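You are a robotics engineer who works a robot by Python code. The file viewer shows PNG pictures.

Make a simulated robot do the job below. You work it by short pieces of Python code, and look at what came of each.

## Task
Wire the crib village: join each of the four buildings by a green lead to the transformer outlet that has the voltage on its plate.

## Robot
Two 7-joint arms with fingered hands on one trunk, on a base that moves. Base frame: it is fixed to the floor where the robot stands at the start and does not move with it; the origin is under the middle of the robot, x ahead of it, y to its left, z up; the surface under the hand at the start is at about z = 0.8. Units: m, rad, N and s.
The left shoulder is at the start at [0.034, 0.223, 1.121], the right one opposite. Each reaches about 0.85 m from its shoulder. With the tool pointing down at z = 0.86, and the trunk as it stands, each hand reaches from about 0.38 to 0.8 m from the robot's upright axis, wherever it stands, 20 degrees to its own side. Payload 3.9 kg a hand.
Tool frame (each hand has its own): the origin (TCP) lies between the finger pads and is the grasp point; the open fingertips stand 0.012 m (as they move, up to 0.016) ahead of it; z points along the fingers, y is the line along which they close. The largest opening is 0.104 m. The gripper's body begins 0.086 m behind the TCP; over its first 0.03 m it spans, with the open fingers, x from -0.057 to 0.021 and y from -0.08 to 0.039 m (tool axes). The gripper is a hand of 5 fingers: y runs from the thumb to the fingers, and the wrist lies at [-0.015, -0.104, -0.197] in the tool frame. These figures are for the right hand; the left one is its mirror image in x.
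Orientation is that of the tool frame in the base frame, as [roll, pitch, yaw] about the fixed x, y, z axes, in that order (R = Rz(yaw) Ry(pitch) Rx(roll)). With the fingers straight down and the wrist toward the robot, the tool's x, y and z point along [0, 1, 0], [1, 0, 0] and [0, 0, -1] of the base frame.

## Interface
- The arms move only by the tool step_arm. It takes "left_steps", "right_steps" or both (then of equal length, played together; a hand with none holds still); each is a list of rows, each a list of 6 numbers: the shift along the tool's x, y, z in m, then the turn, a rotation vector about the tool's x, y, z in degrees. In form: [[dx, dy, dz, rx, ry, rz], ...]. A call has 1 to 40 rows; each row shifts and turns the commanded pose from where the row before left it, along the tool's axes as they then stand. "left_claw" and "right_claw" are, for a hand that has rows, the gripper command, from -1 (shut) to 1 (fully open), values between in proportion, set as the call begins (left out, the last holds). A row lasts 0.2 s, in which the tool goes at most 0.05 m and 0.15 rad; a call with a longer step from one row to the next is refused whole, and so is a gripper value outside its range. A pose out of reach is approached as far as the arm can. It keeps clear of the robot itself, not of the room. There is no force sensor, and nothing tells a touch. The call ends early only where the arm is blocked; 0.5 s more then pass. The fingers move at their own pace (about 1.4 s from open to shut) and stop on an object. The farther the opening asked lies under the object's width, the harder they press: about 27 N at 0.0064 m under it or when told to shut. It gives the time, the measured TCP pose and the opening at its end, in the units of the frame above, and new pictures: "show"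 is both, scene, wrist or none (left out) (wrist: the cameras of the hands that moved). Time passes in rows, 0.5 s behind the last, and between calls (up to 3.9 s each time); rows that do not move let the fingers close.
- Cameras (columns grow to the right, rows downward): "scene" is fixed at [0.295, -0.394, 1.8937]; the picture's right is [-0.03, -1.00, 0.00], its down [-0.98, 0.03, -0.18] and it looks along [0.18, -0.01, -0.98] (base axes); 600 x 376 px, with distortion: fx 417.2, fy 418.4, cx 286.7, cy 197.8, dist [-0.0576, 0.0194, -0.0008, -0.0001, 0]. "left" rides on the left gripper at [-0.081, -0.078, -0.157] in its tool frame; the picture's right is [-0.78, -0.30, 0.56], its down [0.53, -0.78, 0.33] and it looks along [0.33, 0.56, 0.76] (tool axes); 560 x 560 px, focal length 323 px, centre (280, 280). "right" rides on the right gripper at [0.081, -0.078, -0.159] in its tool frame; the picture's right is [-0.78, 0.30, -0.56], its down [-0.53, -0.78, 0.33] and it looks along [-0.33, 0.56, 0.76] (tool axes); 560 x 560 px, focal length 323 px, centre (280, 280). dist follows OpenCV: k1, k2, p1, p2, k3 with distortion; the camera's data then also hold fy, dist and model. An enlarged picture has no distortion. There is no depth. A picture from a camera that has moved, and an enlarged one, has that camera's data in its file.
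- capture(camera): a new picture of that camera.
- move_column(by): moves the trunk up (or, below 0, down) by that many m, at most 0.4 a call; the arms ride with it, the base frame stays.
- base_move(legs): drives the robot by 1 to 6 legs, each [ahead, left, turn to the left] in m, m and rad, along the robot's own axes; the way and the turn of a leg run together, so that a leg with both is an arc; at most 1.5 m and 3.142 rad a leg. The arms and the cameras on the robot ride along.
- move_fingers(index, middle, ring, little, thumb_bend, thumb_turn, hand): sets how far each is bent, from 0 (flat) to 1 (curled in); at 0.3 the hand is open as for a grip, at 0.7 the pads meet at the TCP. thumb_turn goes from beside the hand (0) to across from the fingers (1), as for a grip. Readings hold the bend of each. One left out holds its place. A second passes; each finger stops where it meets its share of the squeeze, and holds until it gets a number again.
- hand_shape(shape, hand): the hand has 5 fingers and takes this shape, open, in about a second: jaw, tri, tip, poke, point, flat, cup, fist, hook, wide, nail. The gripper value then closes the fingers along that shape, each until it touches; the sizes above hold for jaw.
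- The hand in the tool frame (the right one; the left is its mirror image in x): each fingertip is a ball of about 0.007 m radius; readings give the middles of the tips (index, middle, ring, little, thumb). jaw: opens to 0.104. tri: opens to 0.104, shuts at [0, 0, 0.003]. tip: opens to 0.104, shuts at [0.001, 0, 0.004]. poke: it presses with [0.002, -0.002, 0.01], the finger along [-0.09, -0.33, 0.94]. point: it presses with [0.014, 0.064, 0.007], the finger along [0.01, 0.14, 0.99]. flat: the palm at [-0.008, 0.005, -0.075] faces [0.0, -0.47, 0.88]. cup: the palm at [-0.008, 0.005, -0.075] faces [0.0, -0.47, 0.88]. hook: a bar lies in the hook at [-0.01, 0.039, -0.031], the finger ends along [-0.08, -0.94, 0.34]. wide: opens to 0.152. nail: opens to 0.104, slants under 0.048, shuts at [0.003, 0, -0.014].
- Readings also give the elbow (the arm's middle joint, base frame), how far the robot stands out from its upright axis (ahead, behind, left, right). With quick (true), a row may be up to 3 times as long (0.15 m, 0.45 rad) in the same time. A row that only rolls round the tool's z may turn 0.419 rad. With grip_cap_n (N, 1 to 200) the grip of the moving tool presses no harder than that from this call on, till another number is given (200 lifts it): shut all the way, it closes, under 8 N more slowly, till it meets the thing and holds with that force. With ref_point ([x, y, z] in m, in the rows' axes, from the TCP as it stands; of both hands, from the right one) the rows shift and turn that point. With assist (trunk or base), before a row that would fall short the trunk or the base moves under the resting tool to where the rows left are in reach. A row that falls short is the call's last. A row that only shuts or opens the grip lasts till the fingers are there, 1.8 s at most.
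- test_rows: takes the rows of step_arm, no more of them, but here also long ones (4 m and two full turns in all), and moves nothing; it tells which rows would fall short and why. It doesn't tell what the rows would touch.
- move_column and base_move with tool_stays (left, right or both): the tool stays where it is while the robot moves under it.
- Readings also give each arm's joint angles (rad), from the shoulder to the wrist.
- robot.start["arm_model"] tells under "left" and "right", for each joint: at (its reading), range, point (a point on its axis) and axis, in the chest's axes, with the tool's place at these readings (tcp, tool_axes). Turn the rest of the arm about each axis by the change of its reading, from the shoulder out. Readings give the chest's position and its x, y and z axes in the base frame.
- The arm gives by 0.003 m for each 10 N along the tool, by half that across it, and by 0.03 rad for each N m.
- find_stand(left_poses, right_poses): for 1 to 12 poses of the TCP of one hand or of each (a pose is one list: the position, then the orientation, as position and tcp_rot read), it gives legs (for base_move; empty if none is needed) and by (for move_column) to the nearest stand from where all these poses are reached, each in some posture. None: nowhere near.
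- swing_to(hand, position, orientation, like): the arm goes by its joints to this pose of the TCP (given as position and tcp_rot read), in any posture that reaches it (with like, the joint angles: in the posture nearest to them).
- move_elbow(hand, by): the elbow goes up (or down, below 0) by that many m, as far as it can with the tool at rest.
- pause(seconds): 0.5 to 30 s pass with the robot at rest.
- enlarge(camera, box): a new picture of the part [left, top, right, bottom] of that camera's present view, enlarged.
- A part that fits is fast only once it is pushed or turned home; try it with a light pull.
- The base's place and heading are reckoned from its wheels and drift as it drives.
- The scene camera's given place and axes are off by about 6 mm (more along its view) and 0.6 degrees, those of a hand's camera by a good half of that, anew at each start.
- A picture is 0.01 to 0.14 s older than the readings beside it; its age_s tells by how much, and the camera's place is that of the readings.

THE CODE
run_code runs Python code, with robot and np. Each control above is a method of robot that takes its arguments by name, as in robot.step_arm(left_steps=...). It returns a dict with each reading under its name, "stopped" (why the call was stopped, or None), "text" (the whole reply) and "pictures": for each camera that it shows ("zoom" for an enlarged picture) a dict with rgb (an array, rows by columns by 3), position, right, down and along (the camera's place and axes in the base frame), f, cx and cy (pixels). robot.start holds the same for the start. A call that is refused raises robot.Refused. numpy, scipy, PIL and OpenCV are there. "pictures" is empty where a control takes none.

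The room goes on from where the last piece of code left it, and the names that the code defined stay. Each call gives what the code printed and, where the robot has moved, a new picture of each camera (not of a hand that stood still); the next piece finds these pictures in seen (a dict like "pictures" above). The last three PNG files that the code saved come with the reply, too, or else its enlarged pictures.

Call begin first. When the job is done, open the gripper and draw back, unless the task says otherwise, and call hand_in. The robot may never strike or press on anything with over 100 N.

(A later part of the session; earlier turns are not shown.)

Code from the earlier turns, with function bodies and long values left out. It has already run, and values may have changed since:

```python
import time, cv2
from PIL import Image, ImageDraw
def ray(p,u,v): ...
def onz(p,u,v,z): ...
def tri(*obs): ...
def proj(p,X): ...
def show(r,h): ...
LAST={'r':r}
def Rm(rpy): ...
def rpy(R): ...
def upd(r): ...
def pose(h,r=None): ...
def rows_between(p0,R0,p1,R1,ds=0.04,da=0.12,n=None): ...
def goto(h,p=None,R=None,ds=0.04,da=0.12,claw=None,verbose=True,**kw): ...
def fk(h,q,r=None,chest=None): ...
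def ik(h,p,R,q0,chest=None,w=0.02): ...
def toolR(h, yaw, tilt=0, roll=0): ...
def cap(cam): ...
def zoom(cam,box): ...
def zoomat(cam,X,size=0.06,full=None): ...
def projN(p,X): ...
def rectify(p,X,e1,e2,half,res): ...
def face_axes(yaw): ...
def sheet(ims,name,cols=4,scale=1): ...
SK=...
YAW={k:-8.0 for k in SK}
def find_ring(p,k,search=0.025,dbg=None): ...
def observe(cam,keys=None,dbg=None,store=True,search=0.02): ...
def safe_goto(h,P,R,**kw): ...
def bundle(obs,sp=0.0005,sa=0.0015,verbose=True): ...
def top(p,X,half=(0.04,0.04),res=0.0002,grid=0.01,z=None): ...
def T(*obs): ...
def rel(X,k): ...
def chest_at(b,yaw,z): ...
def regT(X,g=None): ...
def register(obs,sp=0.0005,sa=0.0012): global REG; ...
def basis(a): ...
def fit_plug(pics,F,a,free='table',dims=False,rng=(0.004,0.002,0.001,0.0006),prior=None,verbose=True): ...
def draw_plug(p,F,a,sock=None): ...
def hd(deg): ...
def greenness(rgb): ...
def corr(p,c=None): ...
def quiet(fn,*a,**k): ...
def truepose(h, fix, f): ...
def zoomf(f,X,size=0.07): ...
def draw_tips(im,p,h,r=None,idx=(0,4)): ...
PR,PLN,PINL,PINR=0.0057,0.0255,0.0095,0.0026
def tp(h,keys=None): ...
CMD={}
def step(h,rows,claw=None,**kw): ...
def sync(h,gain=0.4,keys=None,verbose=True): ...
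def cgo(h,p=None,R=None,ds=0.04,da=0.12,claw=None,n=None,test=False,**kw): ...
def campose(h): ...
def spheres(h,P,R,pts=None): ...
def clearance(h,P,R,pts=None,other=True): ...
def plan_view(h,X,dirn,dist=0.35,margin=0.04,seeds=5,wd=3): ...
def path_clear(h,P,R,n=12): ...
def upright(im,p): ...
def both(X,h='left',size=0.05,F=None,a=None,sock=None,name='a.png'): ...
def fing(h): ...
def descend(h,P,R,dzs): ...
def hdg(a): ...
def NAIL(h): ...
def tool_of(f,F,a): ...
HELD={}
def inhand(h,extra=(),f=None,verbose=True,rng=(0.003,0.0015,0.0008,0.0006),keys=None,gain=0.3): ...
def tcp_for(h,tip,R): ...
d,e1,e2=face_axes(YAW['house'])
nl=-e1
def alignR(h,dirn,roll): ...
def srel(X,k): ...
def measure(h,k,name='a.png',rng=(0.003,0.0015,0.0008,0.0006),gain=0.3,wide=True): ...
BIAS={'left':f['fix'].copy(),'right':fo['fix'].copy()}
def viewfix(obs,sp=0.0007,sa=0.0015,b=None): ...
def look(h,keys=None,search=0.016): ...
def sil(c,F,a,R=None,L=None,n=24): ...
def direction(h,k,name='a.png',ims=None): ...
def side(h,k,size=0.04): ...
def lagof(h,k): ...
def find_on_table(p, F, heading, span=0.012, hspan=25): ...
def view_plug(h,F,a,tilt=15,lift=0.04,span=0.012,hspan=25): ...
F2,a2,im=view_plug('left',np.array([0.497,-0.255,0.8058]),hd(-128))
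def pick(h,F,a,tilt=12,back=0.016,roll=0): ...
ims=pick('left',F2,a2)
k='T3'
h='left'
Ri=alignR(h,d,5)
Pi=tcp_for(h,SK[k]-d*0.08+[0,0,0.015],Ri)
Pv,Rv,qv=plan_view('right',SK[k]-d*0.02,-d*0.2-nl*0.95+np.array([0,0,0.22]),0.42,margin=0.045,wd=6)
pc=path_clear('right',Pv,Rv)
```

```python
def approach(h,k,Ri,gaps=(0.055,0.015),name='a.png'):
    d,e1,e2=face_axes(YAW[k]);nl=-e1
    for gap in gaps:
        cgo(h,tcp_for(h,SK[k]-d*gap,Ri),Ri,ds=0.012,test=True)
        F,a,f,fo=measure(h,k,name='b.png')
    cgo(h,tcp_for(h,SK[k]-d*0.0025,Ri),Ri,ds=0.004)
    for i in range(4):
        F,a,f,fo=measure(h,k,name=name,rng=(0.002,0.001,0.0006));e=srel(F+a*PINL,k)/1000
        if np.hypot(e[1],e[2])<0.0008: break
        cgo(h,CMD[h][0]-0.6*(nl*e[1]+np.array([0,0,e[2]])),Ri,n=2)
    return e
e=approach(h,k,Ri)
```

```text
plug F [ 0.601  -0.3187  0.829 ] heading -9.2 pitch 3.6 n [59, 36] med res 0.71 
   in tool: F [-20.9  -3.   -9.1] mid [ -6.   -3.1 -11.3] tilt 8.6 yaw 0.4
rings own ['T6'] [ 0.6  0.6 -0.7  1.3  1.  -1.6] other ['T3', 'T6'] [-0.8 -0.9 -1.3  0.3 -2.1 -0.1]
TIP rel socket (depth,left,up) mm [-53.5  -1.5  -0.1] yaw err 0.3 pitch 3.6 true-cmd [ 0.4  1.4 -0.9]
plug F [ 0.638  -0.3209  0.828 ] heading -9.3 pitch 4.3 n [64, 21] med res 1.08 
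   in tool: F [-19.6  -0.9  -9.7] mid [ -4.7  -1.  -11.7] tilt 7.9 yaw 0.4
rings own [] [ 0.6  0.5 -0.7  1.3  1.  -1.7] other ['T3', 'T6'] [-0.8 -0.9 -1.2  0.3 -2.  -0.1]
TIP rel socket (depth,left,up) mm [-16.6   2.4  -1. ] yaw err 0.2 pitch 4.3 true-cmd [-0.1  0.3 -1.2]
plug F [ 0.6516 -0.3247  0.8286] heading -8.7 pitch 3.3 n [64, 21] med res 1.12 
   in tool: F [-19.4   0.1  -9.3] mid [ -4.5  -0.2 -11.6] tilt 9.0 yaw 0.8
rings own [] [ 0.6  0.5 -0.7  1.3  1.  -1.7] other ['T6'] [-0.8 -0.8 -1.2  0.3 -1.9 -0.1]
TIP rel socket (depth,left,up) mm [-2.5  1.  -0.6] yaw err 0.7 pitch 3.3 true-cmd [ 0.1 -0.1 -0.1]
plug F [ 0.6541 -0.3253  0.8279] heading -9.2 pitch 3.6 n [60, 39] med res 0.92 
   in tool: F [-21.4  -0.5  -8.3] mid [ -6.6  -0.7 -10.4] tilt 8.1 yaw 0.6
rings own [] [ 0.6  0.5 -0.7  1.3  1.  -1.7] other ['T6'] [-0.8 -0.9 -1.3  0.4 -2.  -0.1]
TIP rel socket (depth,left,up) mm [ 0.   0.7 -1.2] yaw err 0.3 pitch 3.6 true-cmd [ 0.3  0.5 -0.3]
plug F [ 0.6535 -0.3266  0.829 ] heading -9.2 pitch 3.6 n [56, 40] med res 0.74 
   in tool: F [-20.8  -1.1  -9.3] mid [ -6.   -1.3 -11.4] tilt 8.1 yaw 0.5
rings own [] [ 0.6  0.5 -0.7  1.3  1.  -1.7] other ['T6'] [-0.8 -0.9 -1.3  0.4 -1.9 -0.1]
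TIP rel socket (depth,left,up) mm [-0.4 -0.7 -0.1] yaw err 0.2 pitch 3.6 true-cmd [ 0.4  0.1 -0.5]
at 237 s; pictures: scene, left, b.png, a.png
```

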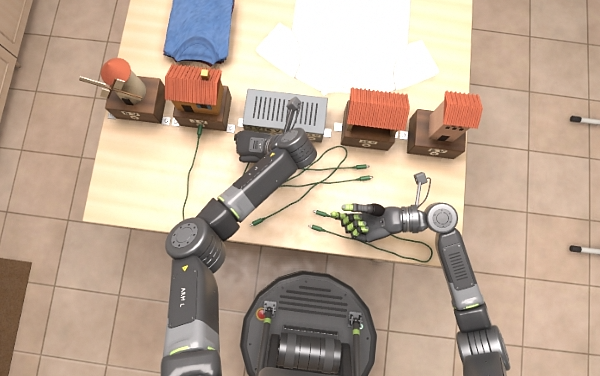

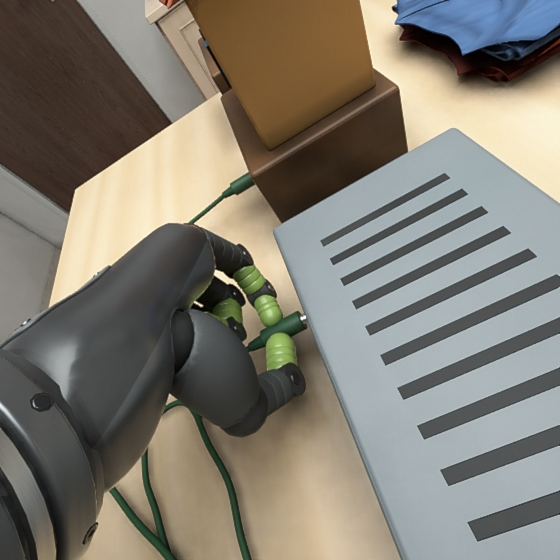

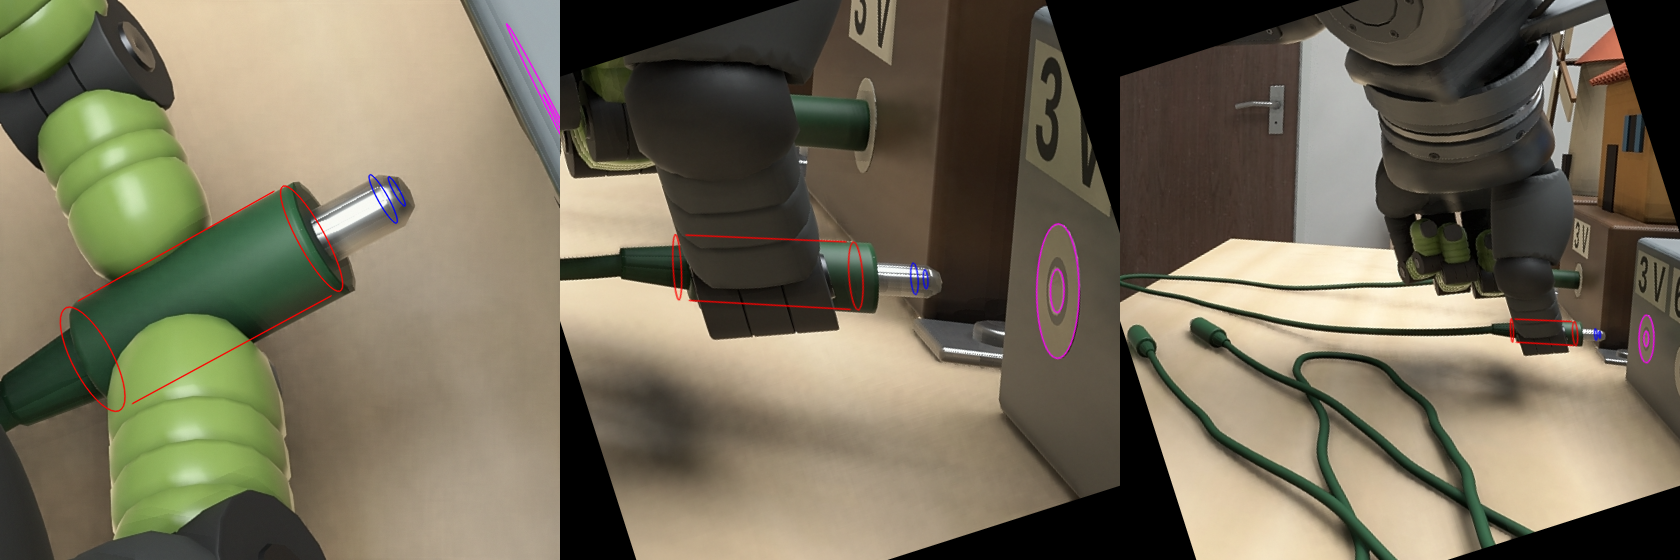

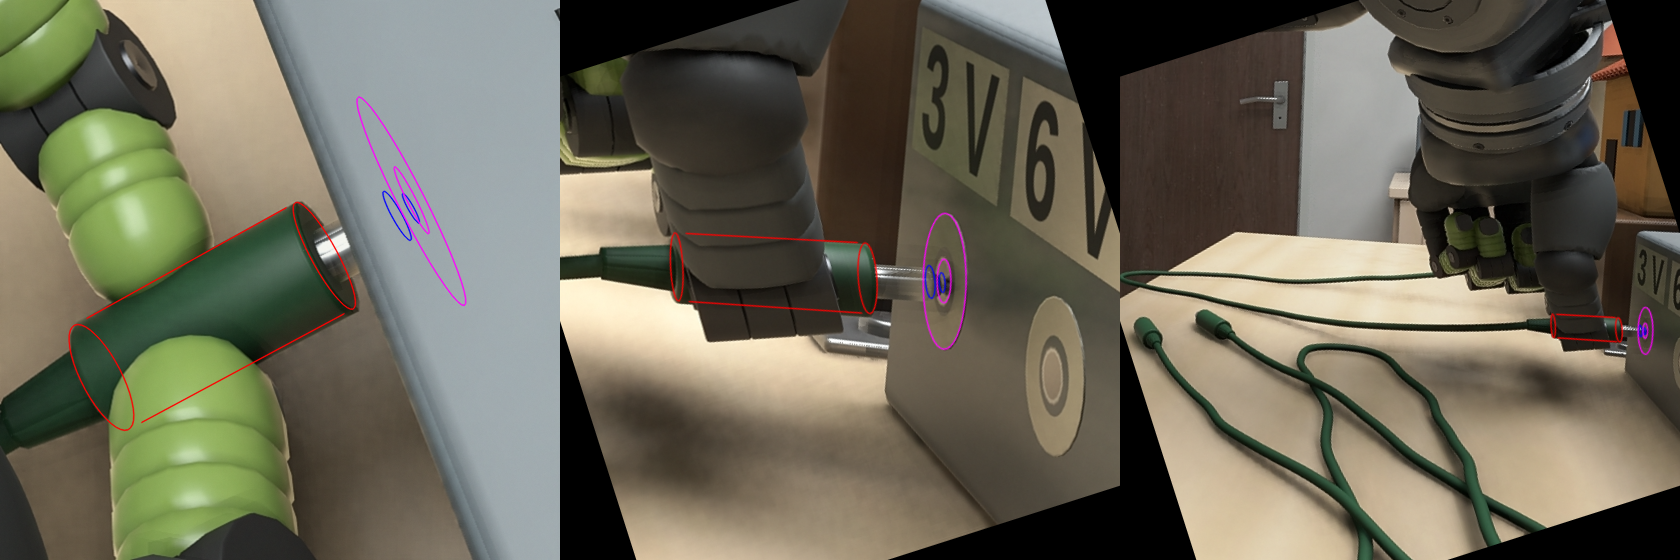

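```python
def push(h,k,Ri,first=0.0035,nmax=8,over=0.005):
    d,e1,e2=face_axes(YAW[k]);nl=-e1;ims=[]
    def cdepth(): return srel(CMD[h][0]+CMD[h][1]@HELD[h][0],k)[0]/1000
    cgo(h,CMD[h][0]+d*first,Ri,n=3)
    for i in range(nmax):
        ye,pe,dep=direction(h,k,ims=ims);lag=-lagof(h,k)[0]
        if max(abs(ye),abs(pe))>10 or lag>0.0068: print('stop: angle or load');break
        if cdepth()>over-0.0003: print('end of stroke');break
        adv=min(0.0025 if max(abs(ye),abs(pe))<4 else 0.001,over-cdepth())
        g=0.5 if dep<-3.5 else 0.2
        cgo(h,CMD[h][0]+d*adv+g*0.024*(nl*np.radians(ye)+np.array([0,0,np.radians(pe)])),Ri,n=2)
    print('cmd depth of front %.1f'%(cdepth()*1000))
    sheet(ims[1::2][-8:],'a.png',4,0.8);sheet([ims[-2],side(h,k)],'b.png',2)
push(h,k,Ri)
```

```text
yaw err 2.4 pitch 3.6 front (own) [-9.7  0.1  0.5] front (other) [-7.8 -0.5 -0.2] true-cmd [-0.8  0.4  0.5] inhand [-18.9  -0.6  -9.6]
yaw err 3.0 pitch 3.0 front (own) [-6.8 -0.5  0.9] front (other) [-6.9 -2.1  0.2] true-cmd [-1.5 -2.2 -0.6] inhand [-20.1   1.  -10.1]
yaw err 2.6 pitch 1.9 front (own) [-5.  -0.9  1.7] front (other) [-4.8 -0.9  0.9] true-cmd [-2.  -1.3  0.2] inhand [-19.8  -0.9  -9.7]
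yaw err 0.8 pitch 1.4 front (own) [-4.2 -0.6  1.2] front (other) [-3.6  0.6  0.7] true-cmd [-2.6 -0.6 -0.3] inhand [-18.7  -1.9  -9.7]
yaw err 0.7 pitch 1.2 front (own) [-3.7 -0.1  1.1] front (other) [-3.2  0.8  0.8] true-cmd [-5.3 -0.4 -0.7] inhand [-19.3  -1.8  -9.4]
yaw err -0.2 pitch 1.1 front (own) [-0.7 -0.2  1.8] front (other) [0.  0.9 0.7] true-cmd [-2.6 -0.6 -0.5] inhand [-17.8  -1.6 -10.2]
end of stroke
cmd depth of front 5.0
at 242 s; pictures: scene, left, a.png, b.png
```

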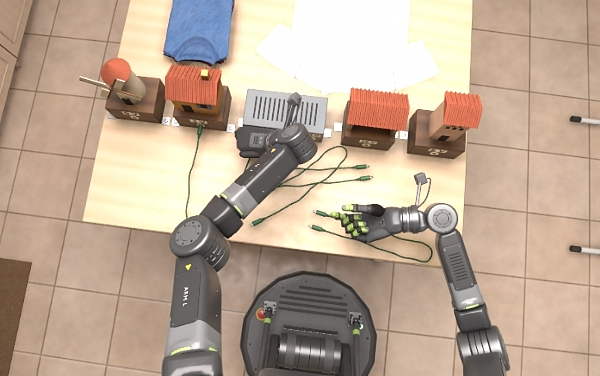

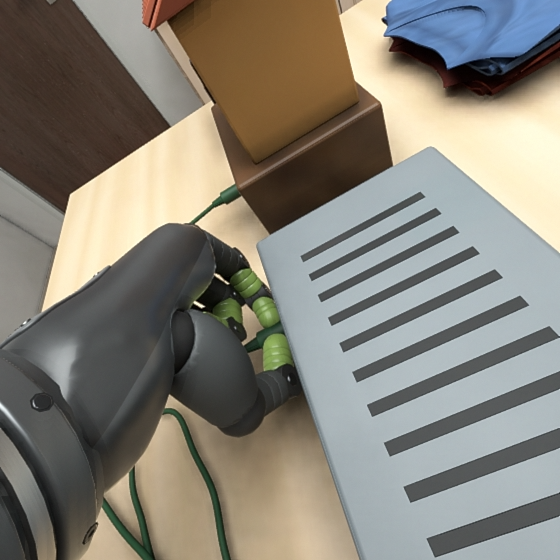

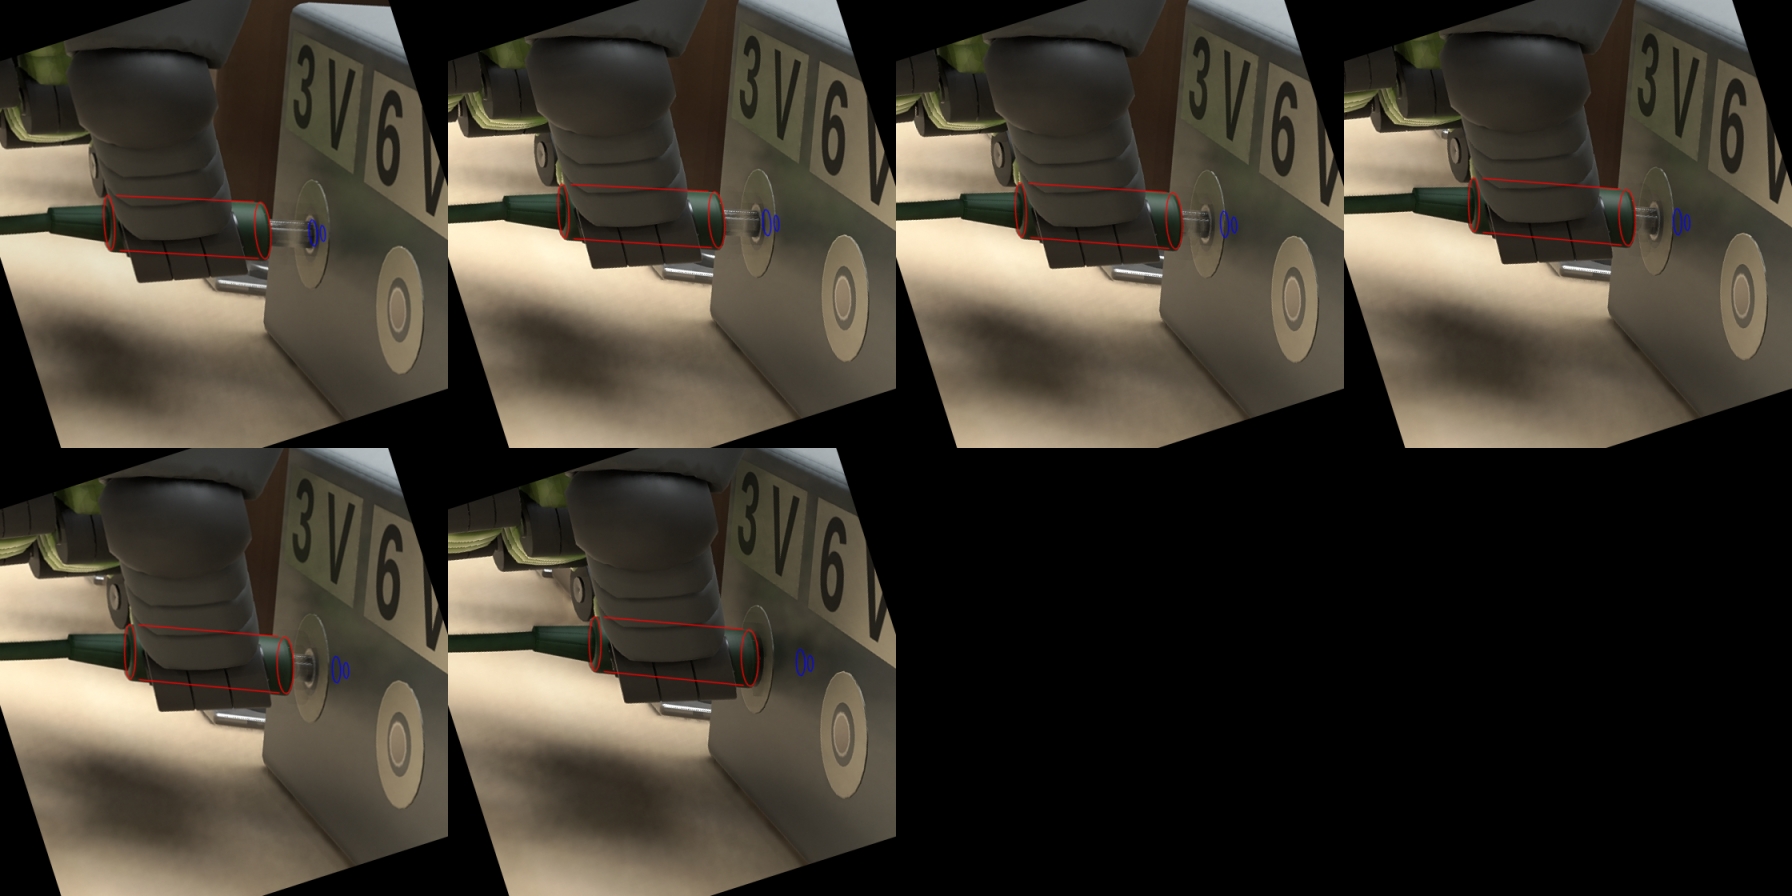

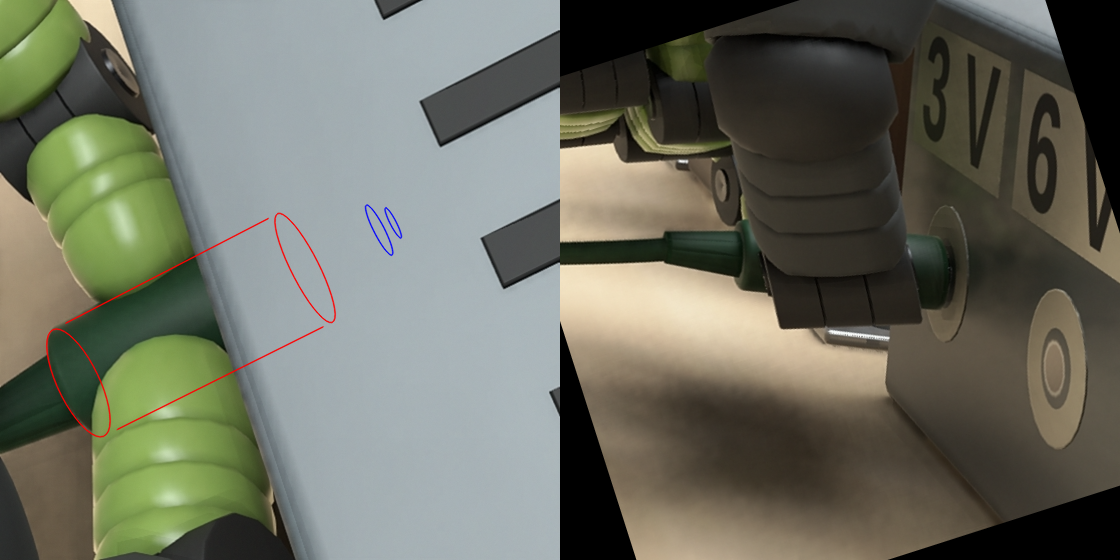

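```python
def finish(h,k,Ri,extra=0.002,opening=-0.58,up=0.02,back=0.09):
    d,e1,e2=face_axes(YAW[k]);nl=-e1;ims=[]
    if extra: cgo(h,CMD[h][0]+d*extra,Ri,n=2)
    l=lagof(h,k);print(l*1000);ims.append(side(h,k))
    cgo(h,CMD[h][0]+d*l[0]+nl*l[1]*0.5+[0,0,l[2]*0.5],Ri,n=3);print(lagof(h,k)*1000)
    cgo(h,CMD[h][0]-d*0.0018,Ri,n=2);print('pull',lagof(h,k)*1000);ims.append(side(h,k))
    cgo(h,CMD[h][0]+d*0.003,Ri,n=2);print(lagof(h,k)*1000)
    step(h,[[0]*6]*4,claw=opening);fing(h);ims.append(side(h,k))
    cgo(h,CMD[h][0]+[0,0,up]-d*0.006,Ri,ds=0.006)
    cgo(h,CMD[h][0]+[0,0,0.03]-d*back,Ri,ds=0.02);ims.append(side(h,k))
    sheet(ims,'a.png',4,0.8)
finish(h,k,Ri,back=0.07)
```

```text
[-5.1502 -1.3565  0.5524]
[ 1.6283 -0.7127 -0.3192]
pull [ 0.1057 -0.859  -0.4174]
[-2.8938 -0.8591 -0.4242]
w 0.0228 tips [-0.0029, 0.019, -0.0136] [-0.0035, -0.0189, -0.0152] bend [0.72, 0.93, 0.95, 0.96, 0.5, 1.0]
at 250 s; pictures: scene, left, a.png
```

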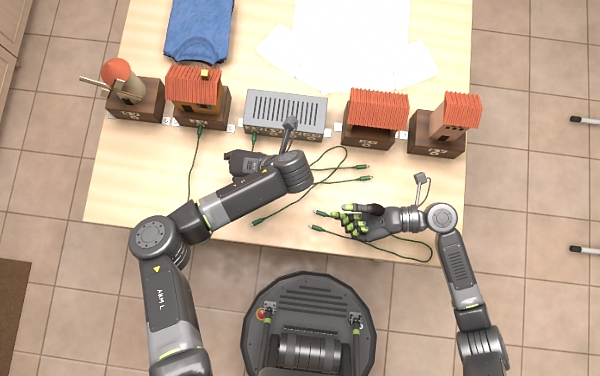

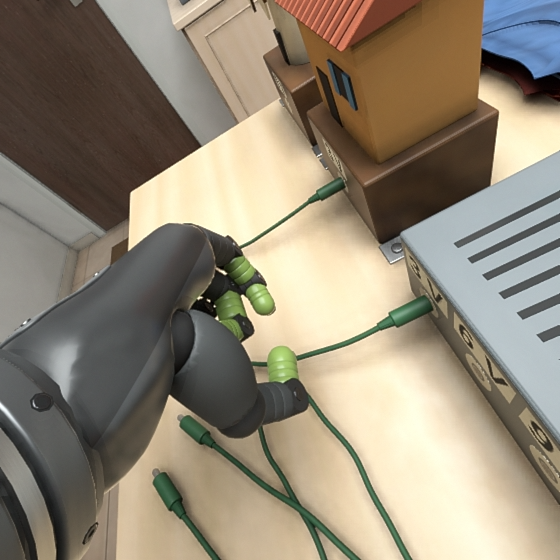

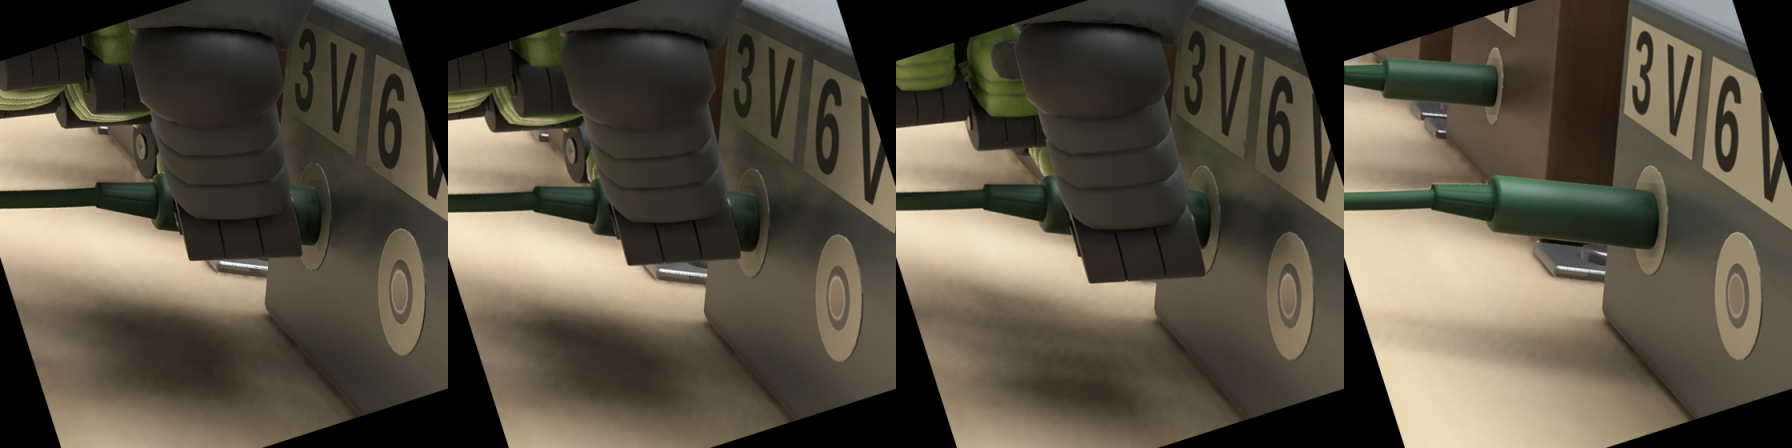

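```python
cgo('left',CMD['left'][0]+[0,0,0.05]-d*0.02,test=True)
cgo('left',[0.47,-0.22,0.99],toolR('left',-75,20,-15),test=True)
r=upd(robot.base_move(legs=[[0,-0.14,0]]));print(r['stopped'],r['robot x, y, heading'])
def rereg(hands=('left','right')):
    ob=[]
    for hh in hands: ob+=observe(hh,store=False,search=0.025)
    register(ob)
    for hh in ('left','right'): BIAS[hh]=np.zeros(6);CMD[hh]=list(pose(hh))
rereg()
d,e1,e2=face_axes(YAW['T6']);nl=-e1
def overview(name='a.png'):
    z=zoom('scene',[70,60,490,290]);Image.fromarray(top(z,[0.53,-0.40,0.802],(0.53,0.25),0.0007,0.05)).save(name)
overview()
```

```text
None [0.0092, -0.6062, -0.165]
left 118 [('T6', np.float64(11.16)), ('T9', np.float64(11.16)), ('T12', np.float64(11.14)), ('mill', np.float64(11.16)), ('stable', np.float64(11.19))]
right 119 [('T6', np.float64(11.17)), ('T9', np.float64(11.16)), ('T12', np.float64(11.14))]
REG mm/mrad [ 4.17 -6.64  1.23] sd [0.48 0.56 0.98] cost 11.6 dof 16
at 256 s; pictures: scene, right, left, a.png
```

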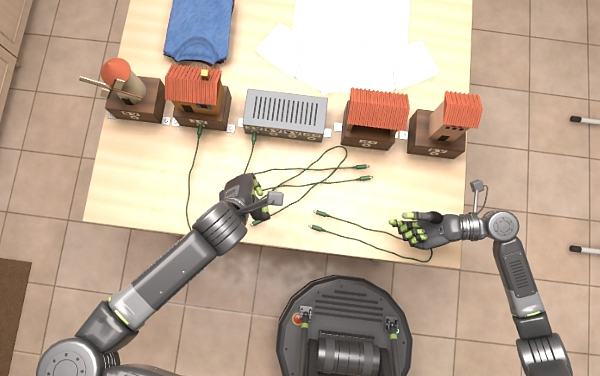

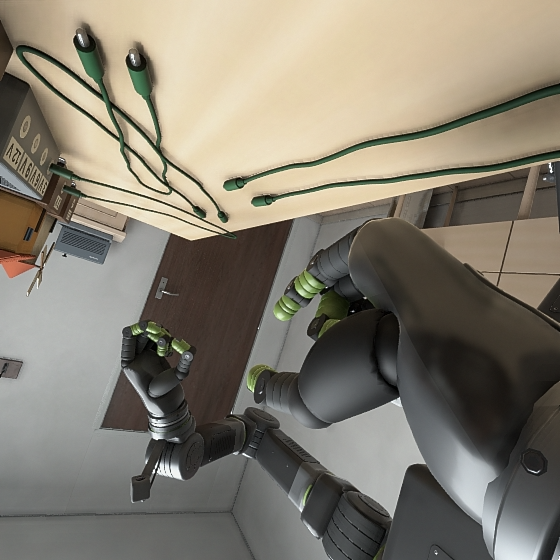

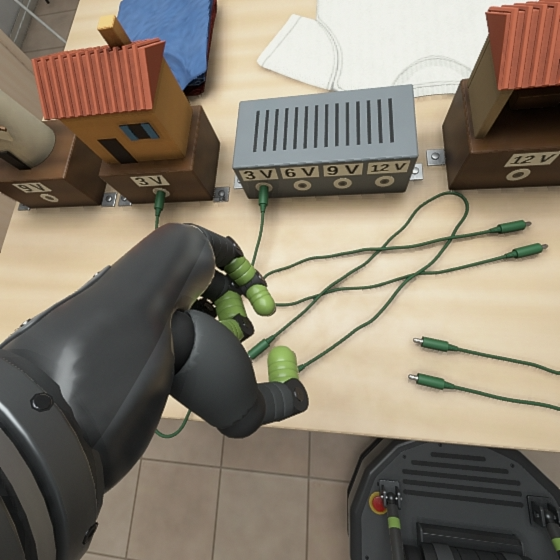

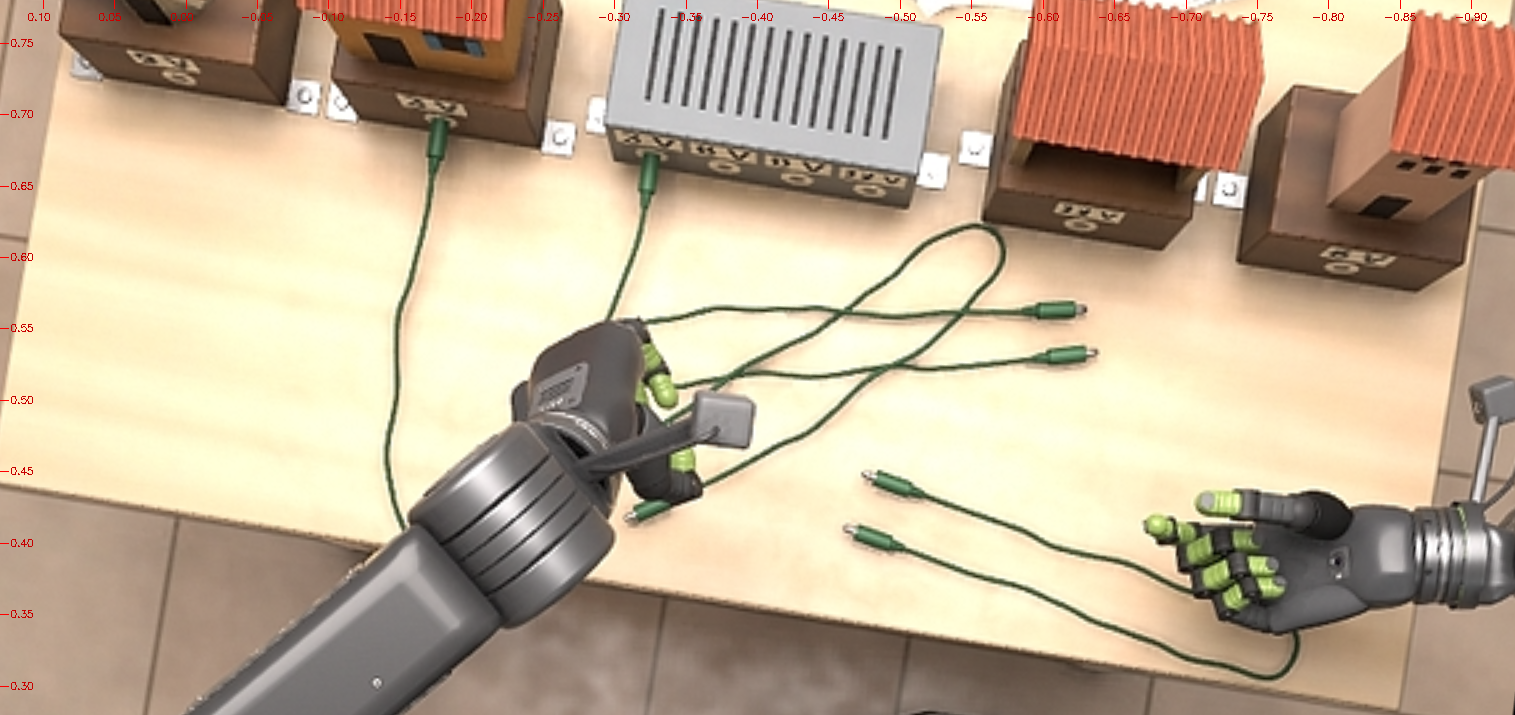

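```python
cgo('right',CMD['right'][0]-nl*0.2+[0,0,0.03],test=True)
upd(robot.hand_shape(shape='poke',hand='left'));r=LAST['r'];print(r['left_fingertips'],r['left_bend'])
h='left'
FC1=np.array([0.5625,-0.6205,0.8058]);FC2=np.array([0.532,-0.628,0.8058])
Rp=toolR(h,-92,5,18)
print(Rp@[0.09,-0.33,0.94])
cgo(h,[0.50,-0.57,0.88],Rp,test=True);f=sync(h)
ims=[]
z=zoomf(f,FC1+[0,0.012,0],0.09);FC1,aC1=find_on_table(z,FC1,-89);FC1,aC1=fit_plug([z],FC1,aC1,rng=(0.002,0.001,0.0006));ims.append(draw_plug(z,FC1,aC1))
z=zoomf(f,FC2+[0,0.012,0],0.09);FC2,aC2=find_on_table(z,FC2,-86);FC2,aC2=fit_plug([z],FC2,aC2,rng=(0.002,0.001,0.0006));ims.append(draw_plug(z,FC2,aC2))
z=zoomat('right',pose('left')[0]+[0,0,0.02],0.2)
if z: ims.append(upright(z['rgb'],z))
sheet(ims,'a.png',3);print(LAST['r']['left_fingertips'])
```

```text
[[-0.0017, 0.0041, 0.0039], [0.0086, -0.0032, -0.046], [0.0246, -0.007, -0.049], [0.0379, -0.0089, -0.0551], [-0.0103, 0.001, -0.0395]] [0.7, 0.92, 0.91, 0.92, 1.0, 0.95]
[-0.0218  0.0085 -1.    ]
left true [ 0.4981 -0.5703  0.8789] rings 1 true-cmd [-1.9 -0.3 -1.1] [0.29 0.04 0.19]
coarse score 0.68 [ 0.5647 -0.6203  0.8058] -90
plug F [ 0.5628 -0.62    0.8058] heading -88.7 pitch 0.0 n [76] med res 0.85 
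coarse score 0.68 [ 0.534  -0.6277  0.8058] -84
plug F [ 0.5324 -0.6277  0.8058] heading -83.6 pitch 0.0 n [78] med res 0.40 
[[-0.0029, 0.0012, 0.0029], [0.0085, -0.0043, -0.047], [0.0242, -0.0064, -0.0552], [0.0367, -0.009, -0.061], [-0.0057, -0.0024, -0.0408]]
at 262 s; pictures: scene, right, left, a.png
```

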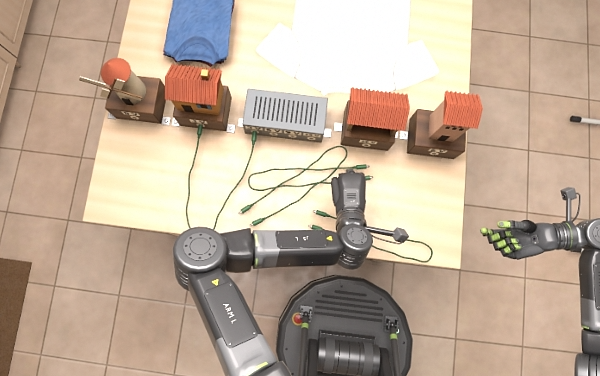

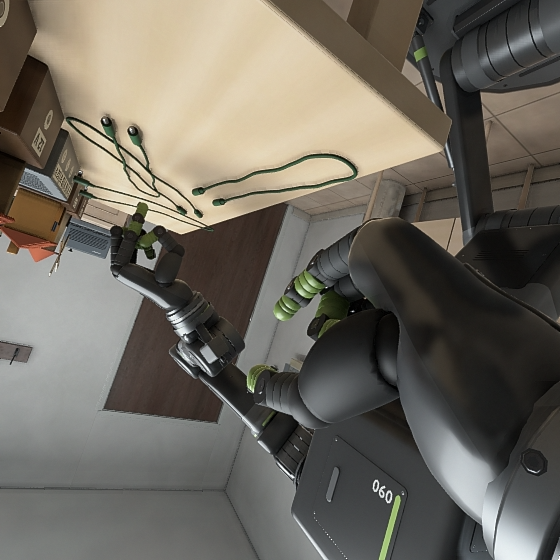

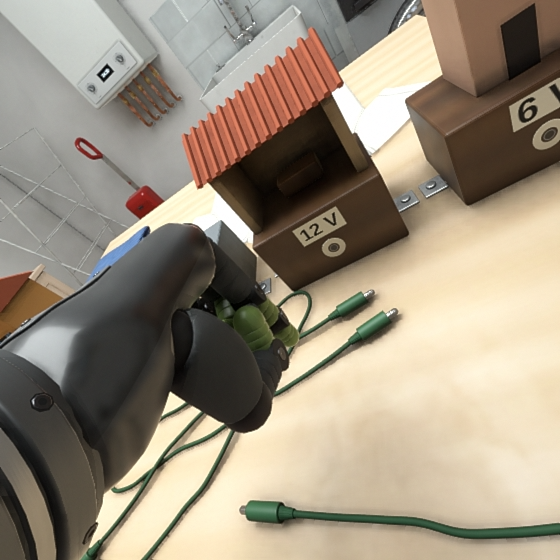

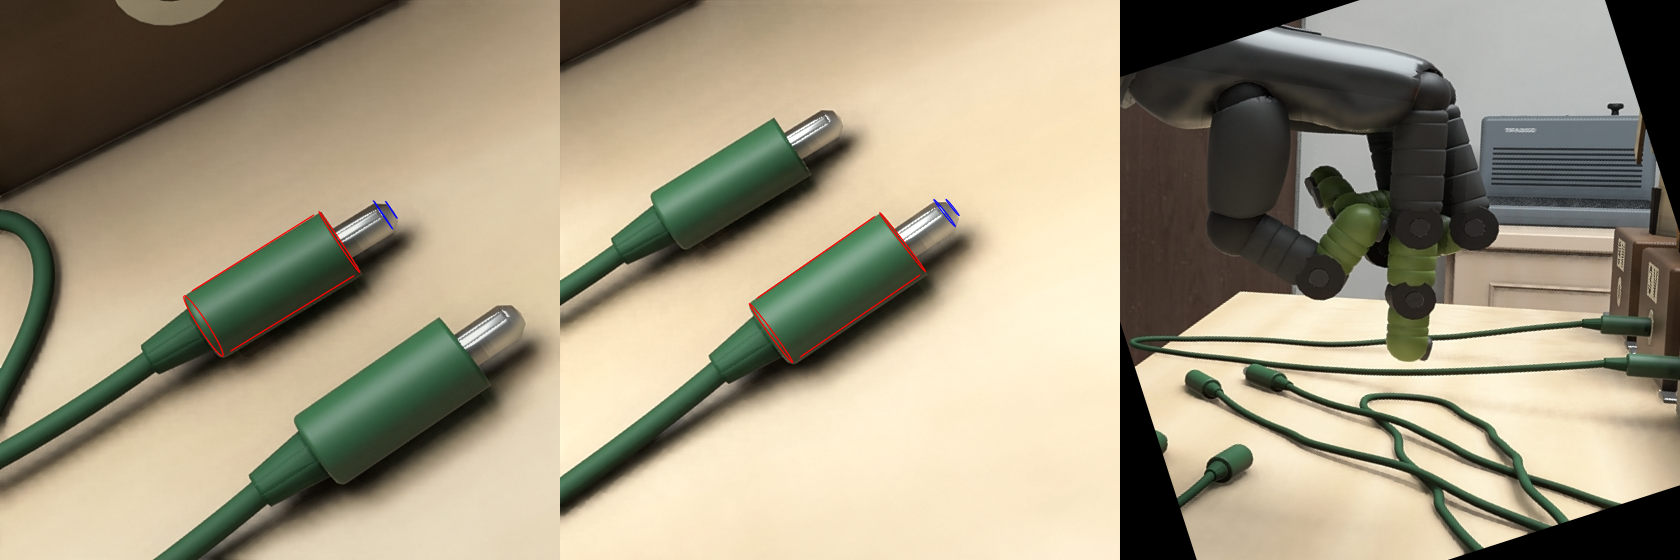

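```python
def slide(h,F,a,dirn,dist,R,arc=0.15,at=0.015,off=0.0158,ims=None):
    # push the plug sideways with the poke finger; dirn: rough direction of the push
    s=np.cross([0,0,1.],a);s*=np.sign(s@np.array(dirn));tipl=np.array(LAST['r'][h+'_fingertips'][0])
    X=F-a*at-s*off;X[2]=0.8092
    cgo(h,X-R@tipl+[0,0,0.03],R,test=True);sync(h)
    cgo(h,X-R@tipl+[0,0,0.015],R,ds=0.008);sync(h,verbose=False)
    cgo(h,X-R@tipl,R,ds=0.005);sync(h,gain=0)
    if ims is not None:
        z=zoomat('right' if h=='left' else 'left',X+[0,0,0.02],0.12)
        if z: ims.append(upright(z['rgb'],z))
    n=int(np.ceil((dist+0.003)/0.004));rows=[];P=X
    for i in range(1,n+1):
        t=(dist+0.003)*i/n;Q=X+s*t-a*(max(t-0.003,0)**2/(2*arc));rows.append(list(R.T@(Q-P))+[0,0,0]);P=Q
    rows+=[list(R.T@(-s*0.003))+[0,0,0]]+[list(R.T@np.array([0,0,0.01]))+[0,0,0]]*4
    step(h,rows)
    return F+s*dist-a*dist**2/(2*arc)
ims=[];Rp=toolR(h,-92,5,22)
FC2n=slide(h,FC2,aC2,[-1,0,0],0.07,Rp,ims=ims)
Rp=toolR(h,-92,5,32)
FC1n=slide(h,FC1,aC1,[-1,0,0],0.027,Rp,ims=ims)
cgo(h,[0.49,-0.53,0.88],toolR(h,-95,10,0),test=True);f=sync(h)
ims.append(top(f,[0.5,-0.58,0.8058],(0.14,0.14),0.0005,0.02))
sheet(ims,'a.png',3)
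```

```text
left true [ 0.5422 -0.6089  0.8401] rings 2 true-cmd [-2.3 -1.1 -1.1] [-0.14  0.19  0.04]
left true [ 0.5439 -0.6076  0.8117] rings 2 true-cmd [-0.6  0.3  0.5] [-0.06  0.22  0.08]
left true [ 0.5776 -0.6021  0.841 ] rings 1 true-cmd [ 1.6 -0.7  0.2] [ 0.4  -0.09 -0.42]
left true [ 0.5774 -0.6017  0.8103] rings 1 true-cmd [ 1.4 -0.3 -0.5] [-0.06 -0.04  0.08]
left true [ 0.4919 -0.5289  0.879 ] rings 1 true-cmd [ 1.9  1.1 -1. ] [ 0.05 -0.1  -0.15]
at 279 s; pictures: scene, left, a.png
```

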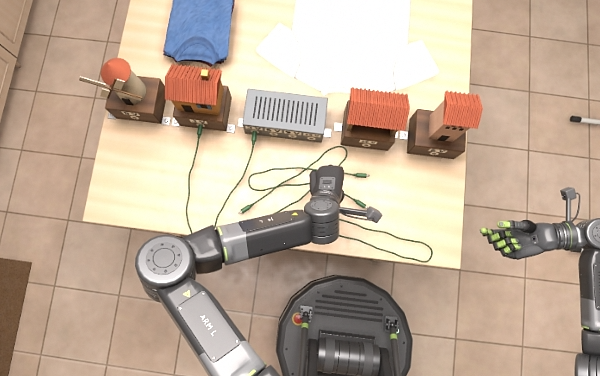

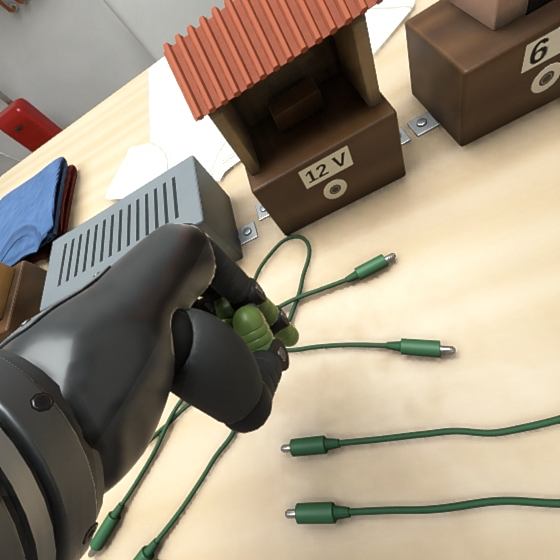

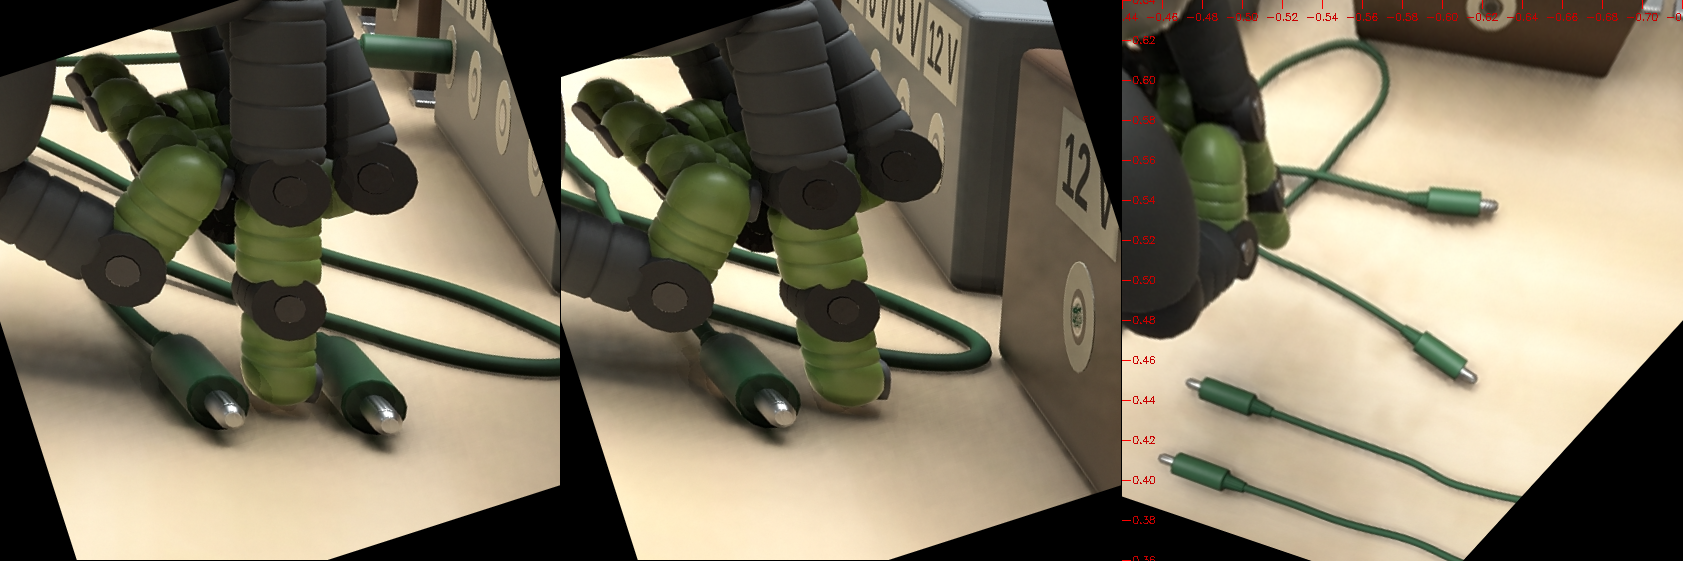

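```python
def nail(h):
    upd(robot.hand_shape(shape='nail',hand=h));step(h,[[0]*6]*7,claw=-0.55,grip_cap_n=5);fing(h)
nail(h)
F1,a1,im=view_plug(h,np.array([0.538,-0.619,0.8058]),hd(-95),lift=0.045)
ims=pick(h,F1,a1);sheet([im]+ims,'a.png',3)
```

```text
w 0.0237 tips [-0.0026, 0.0185, -0.0142] [-0.0014, -0.0204, -0.0147] bend [0.72, 0.93, 0.95, 0.96, 0.5, 1.0]
left true [ 0.5432 -0.5736  0.8508] rings 1 true-cmd [ 1.3  0.6 -0. ] [-0.18 -0.32  0.2 ]
coarse score 0.91 [ 0.5382 -0.6187  0.8058] -96.0
plug F [ 0.5384 -0.6184  0.8058] heading -95.4 pitch 0.0 n [78] med res 0.31 
dz 0.0030 true-goal [-2.9  1.2  2.5]
dz 0.0000 true-goal [ 0.2 -0.6 -0.1]
dz -0.0015 true-goal [-0.  -0.4 -0.5]
dz -0.0025 true-goal [0.3 0.3 0.4]
w 0.0116 tips [-0.0041, 0.0112, -0.0135] [-0.0034, -0.0156, -0.0147] bend [0.74, 0.93, 0.95, 0.96, 0.5, 1.0]
w 0.0066 tips [-0.0037, 0.0089, -0.0137] [-0.0029, -0.0134, -0.0154] bend [0.75, 0.98, 0.99, 1.0, 0.5, 1.0]
w 0.0055 tips [-0.0041, 0.0086, -0.0144] [-0.0022, -0.012, -0.0156] bend [0.75, 1.0, 1.0, 1.0, 0.5, 1.0]
at 293 s; pictures: scene, left, a.png
```

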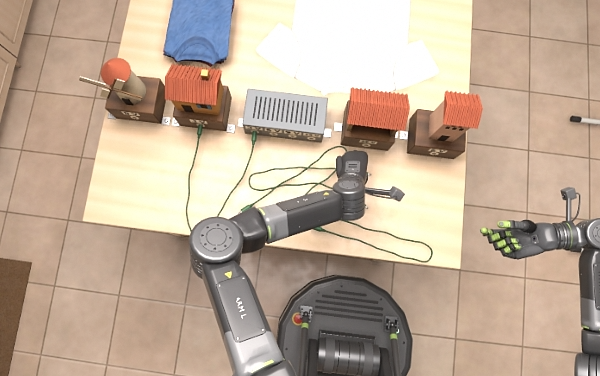

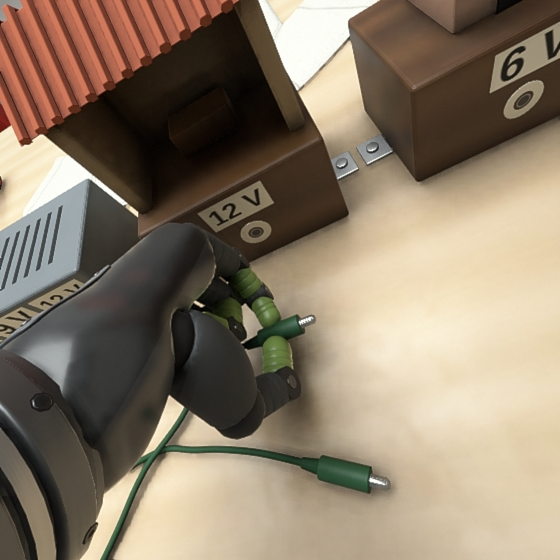

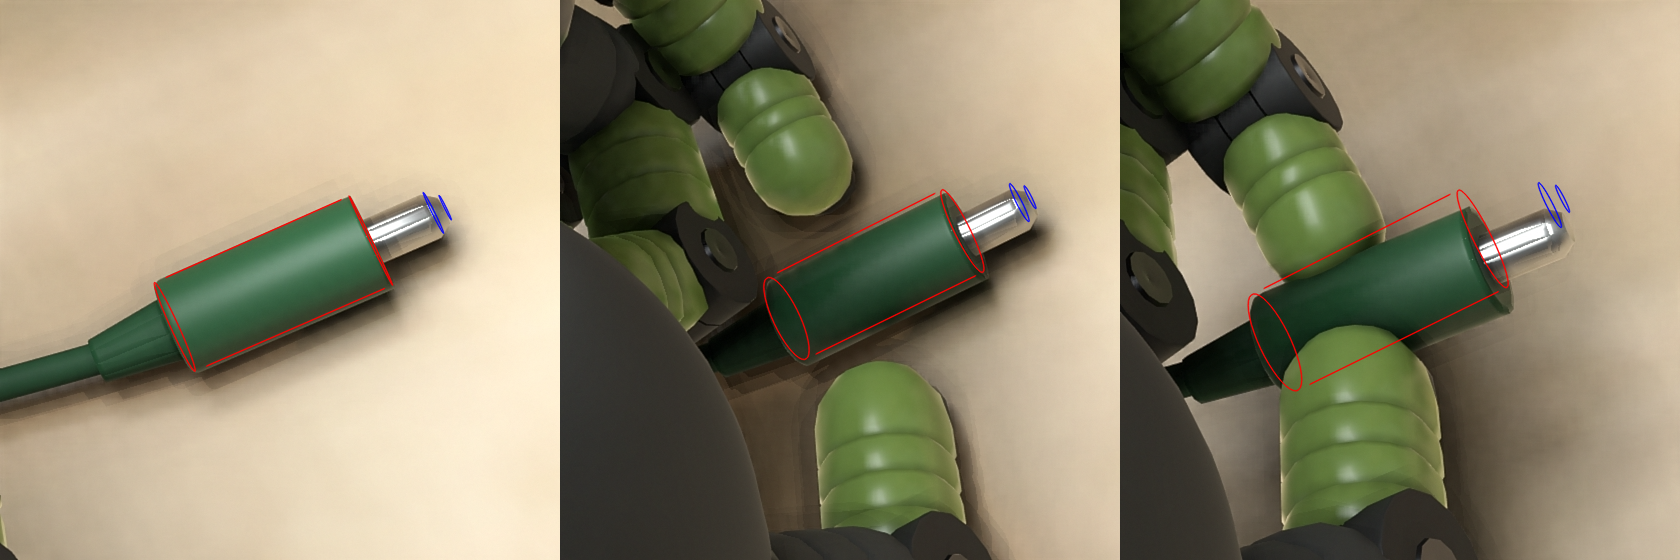

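```python
k='T6'
cgo(h,CMD[h][0]+[-0.025,0.01,0.05],ds=0.015)
Ri=alignR(h,d,10)
Pi=tcp_for(h,SK[k]-d*0.08+[0,0,0.04],Ri)
print(robot.test_rows(left_steps=rows_between(*CMD[h],Pi,Ri)+rows_between(Pi,Ri,tcp_for(h,SK[k]+d*0.016,Ri),Ri))['text'])
cgo(h,Pi,Ri,da=0.08,ds=0.02,test=True);cgo(h,Pi-[0,0,0.04],Ri,ds=0.015);print(LAST['r']['left_joint angles']);fing(h)
def observer(h,k,dist=0.42,front=0.15,up=0.2):
    o='left' if h=='right' else 'right';d,e1,e2=face_axes(YAW[k]);s=1 if h=='right' else -1
    Pv,Rv,qv=plan_view(o,SK[k]-d*0.02,-d*front-e1*s*0.95+np.array([0,0,up]),dist,margin=0.04,wd=6)
    pc=path_clear(o,Pv,Rv);print('path clearance',pc)
    if pc>0.02 and safe_goto(o,Pv,Rv): CMD[o]=[Pv,Rv];return True
    return False
if observer(h,k): F,a,f,fo=measure(h,k,rng=(0.005,0.003,0.0015,0.0008,0.0006))
```

```text
every row is in reach
left fingertips at the last pose, as now bent (base frame): [[0.647, -0.367, 0.832], [0.623, -0.38, 0.871], [0.605, -0.38, 0.873], [0.592, -0.38, 0.875], [0.641, -0.386, 0.83]]
[1.011, 0.674, -1.492, 1.513, 0.475, -1.819, 2.529]
w 0.0041 tips [-0.004, 0.0079, -0.012] [-0.003, -0.0129, -0.0151] bend [0.75, 1.0, 1.0, 1.0, 0.5, 1.0]
view cost 0.001 q [ 0.43  0.21 -0.56  1.36  1.91 -1.32  1.86] P [ 0.4203 -0.5966  0.9597] cam [ 0.5043 -0.7657  0.9155] dir [-0.31 -0.93  0.2 ] dist 0.42 clear 0.040
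path clearance 0.04000621464276219
right at [ 0.4195 -0.5952  0.9571] err mm [-0.8  1.4 -2.6] deg [-0.07  0.2  -0.15] q [0.429, 0.201, -0.567, 1.351, 1.906, -1.318, 1.852]
plug F [ 0.5658 -0.3622  0.827 ] heading -5.5 pitch -7.8 n [62, 29] med res 1.17 
   in tool: F [-19.4  -2.7  -8.1] mid [ -5.3  -3.4 -13.4] tilt 20.5 yaw 2.7
rings own ['T6', 'T9'] [-0.8 -0.5  0.6  1.5 -0.6  0.6] other ['T6', 'T9'] [-0.1 -0.6 -0.5  1.1 -0.1  0.6]
TIP rel socket (depth,left,up) mm [-80.4   1.   -4. ] yaw err 4.0 pitch -7.8 true-cmd [-0.2  1.1 -1.5]
at 302 s; pictures: scene, right, left, a.png
```

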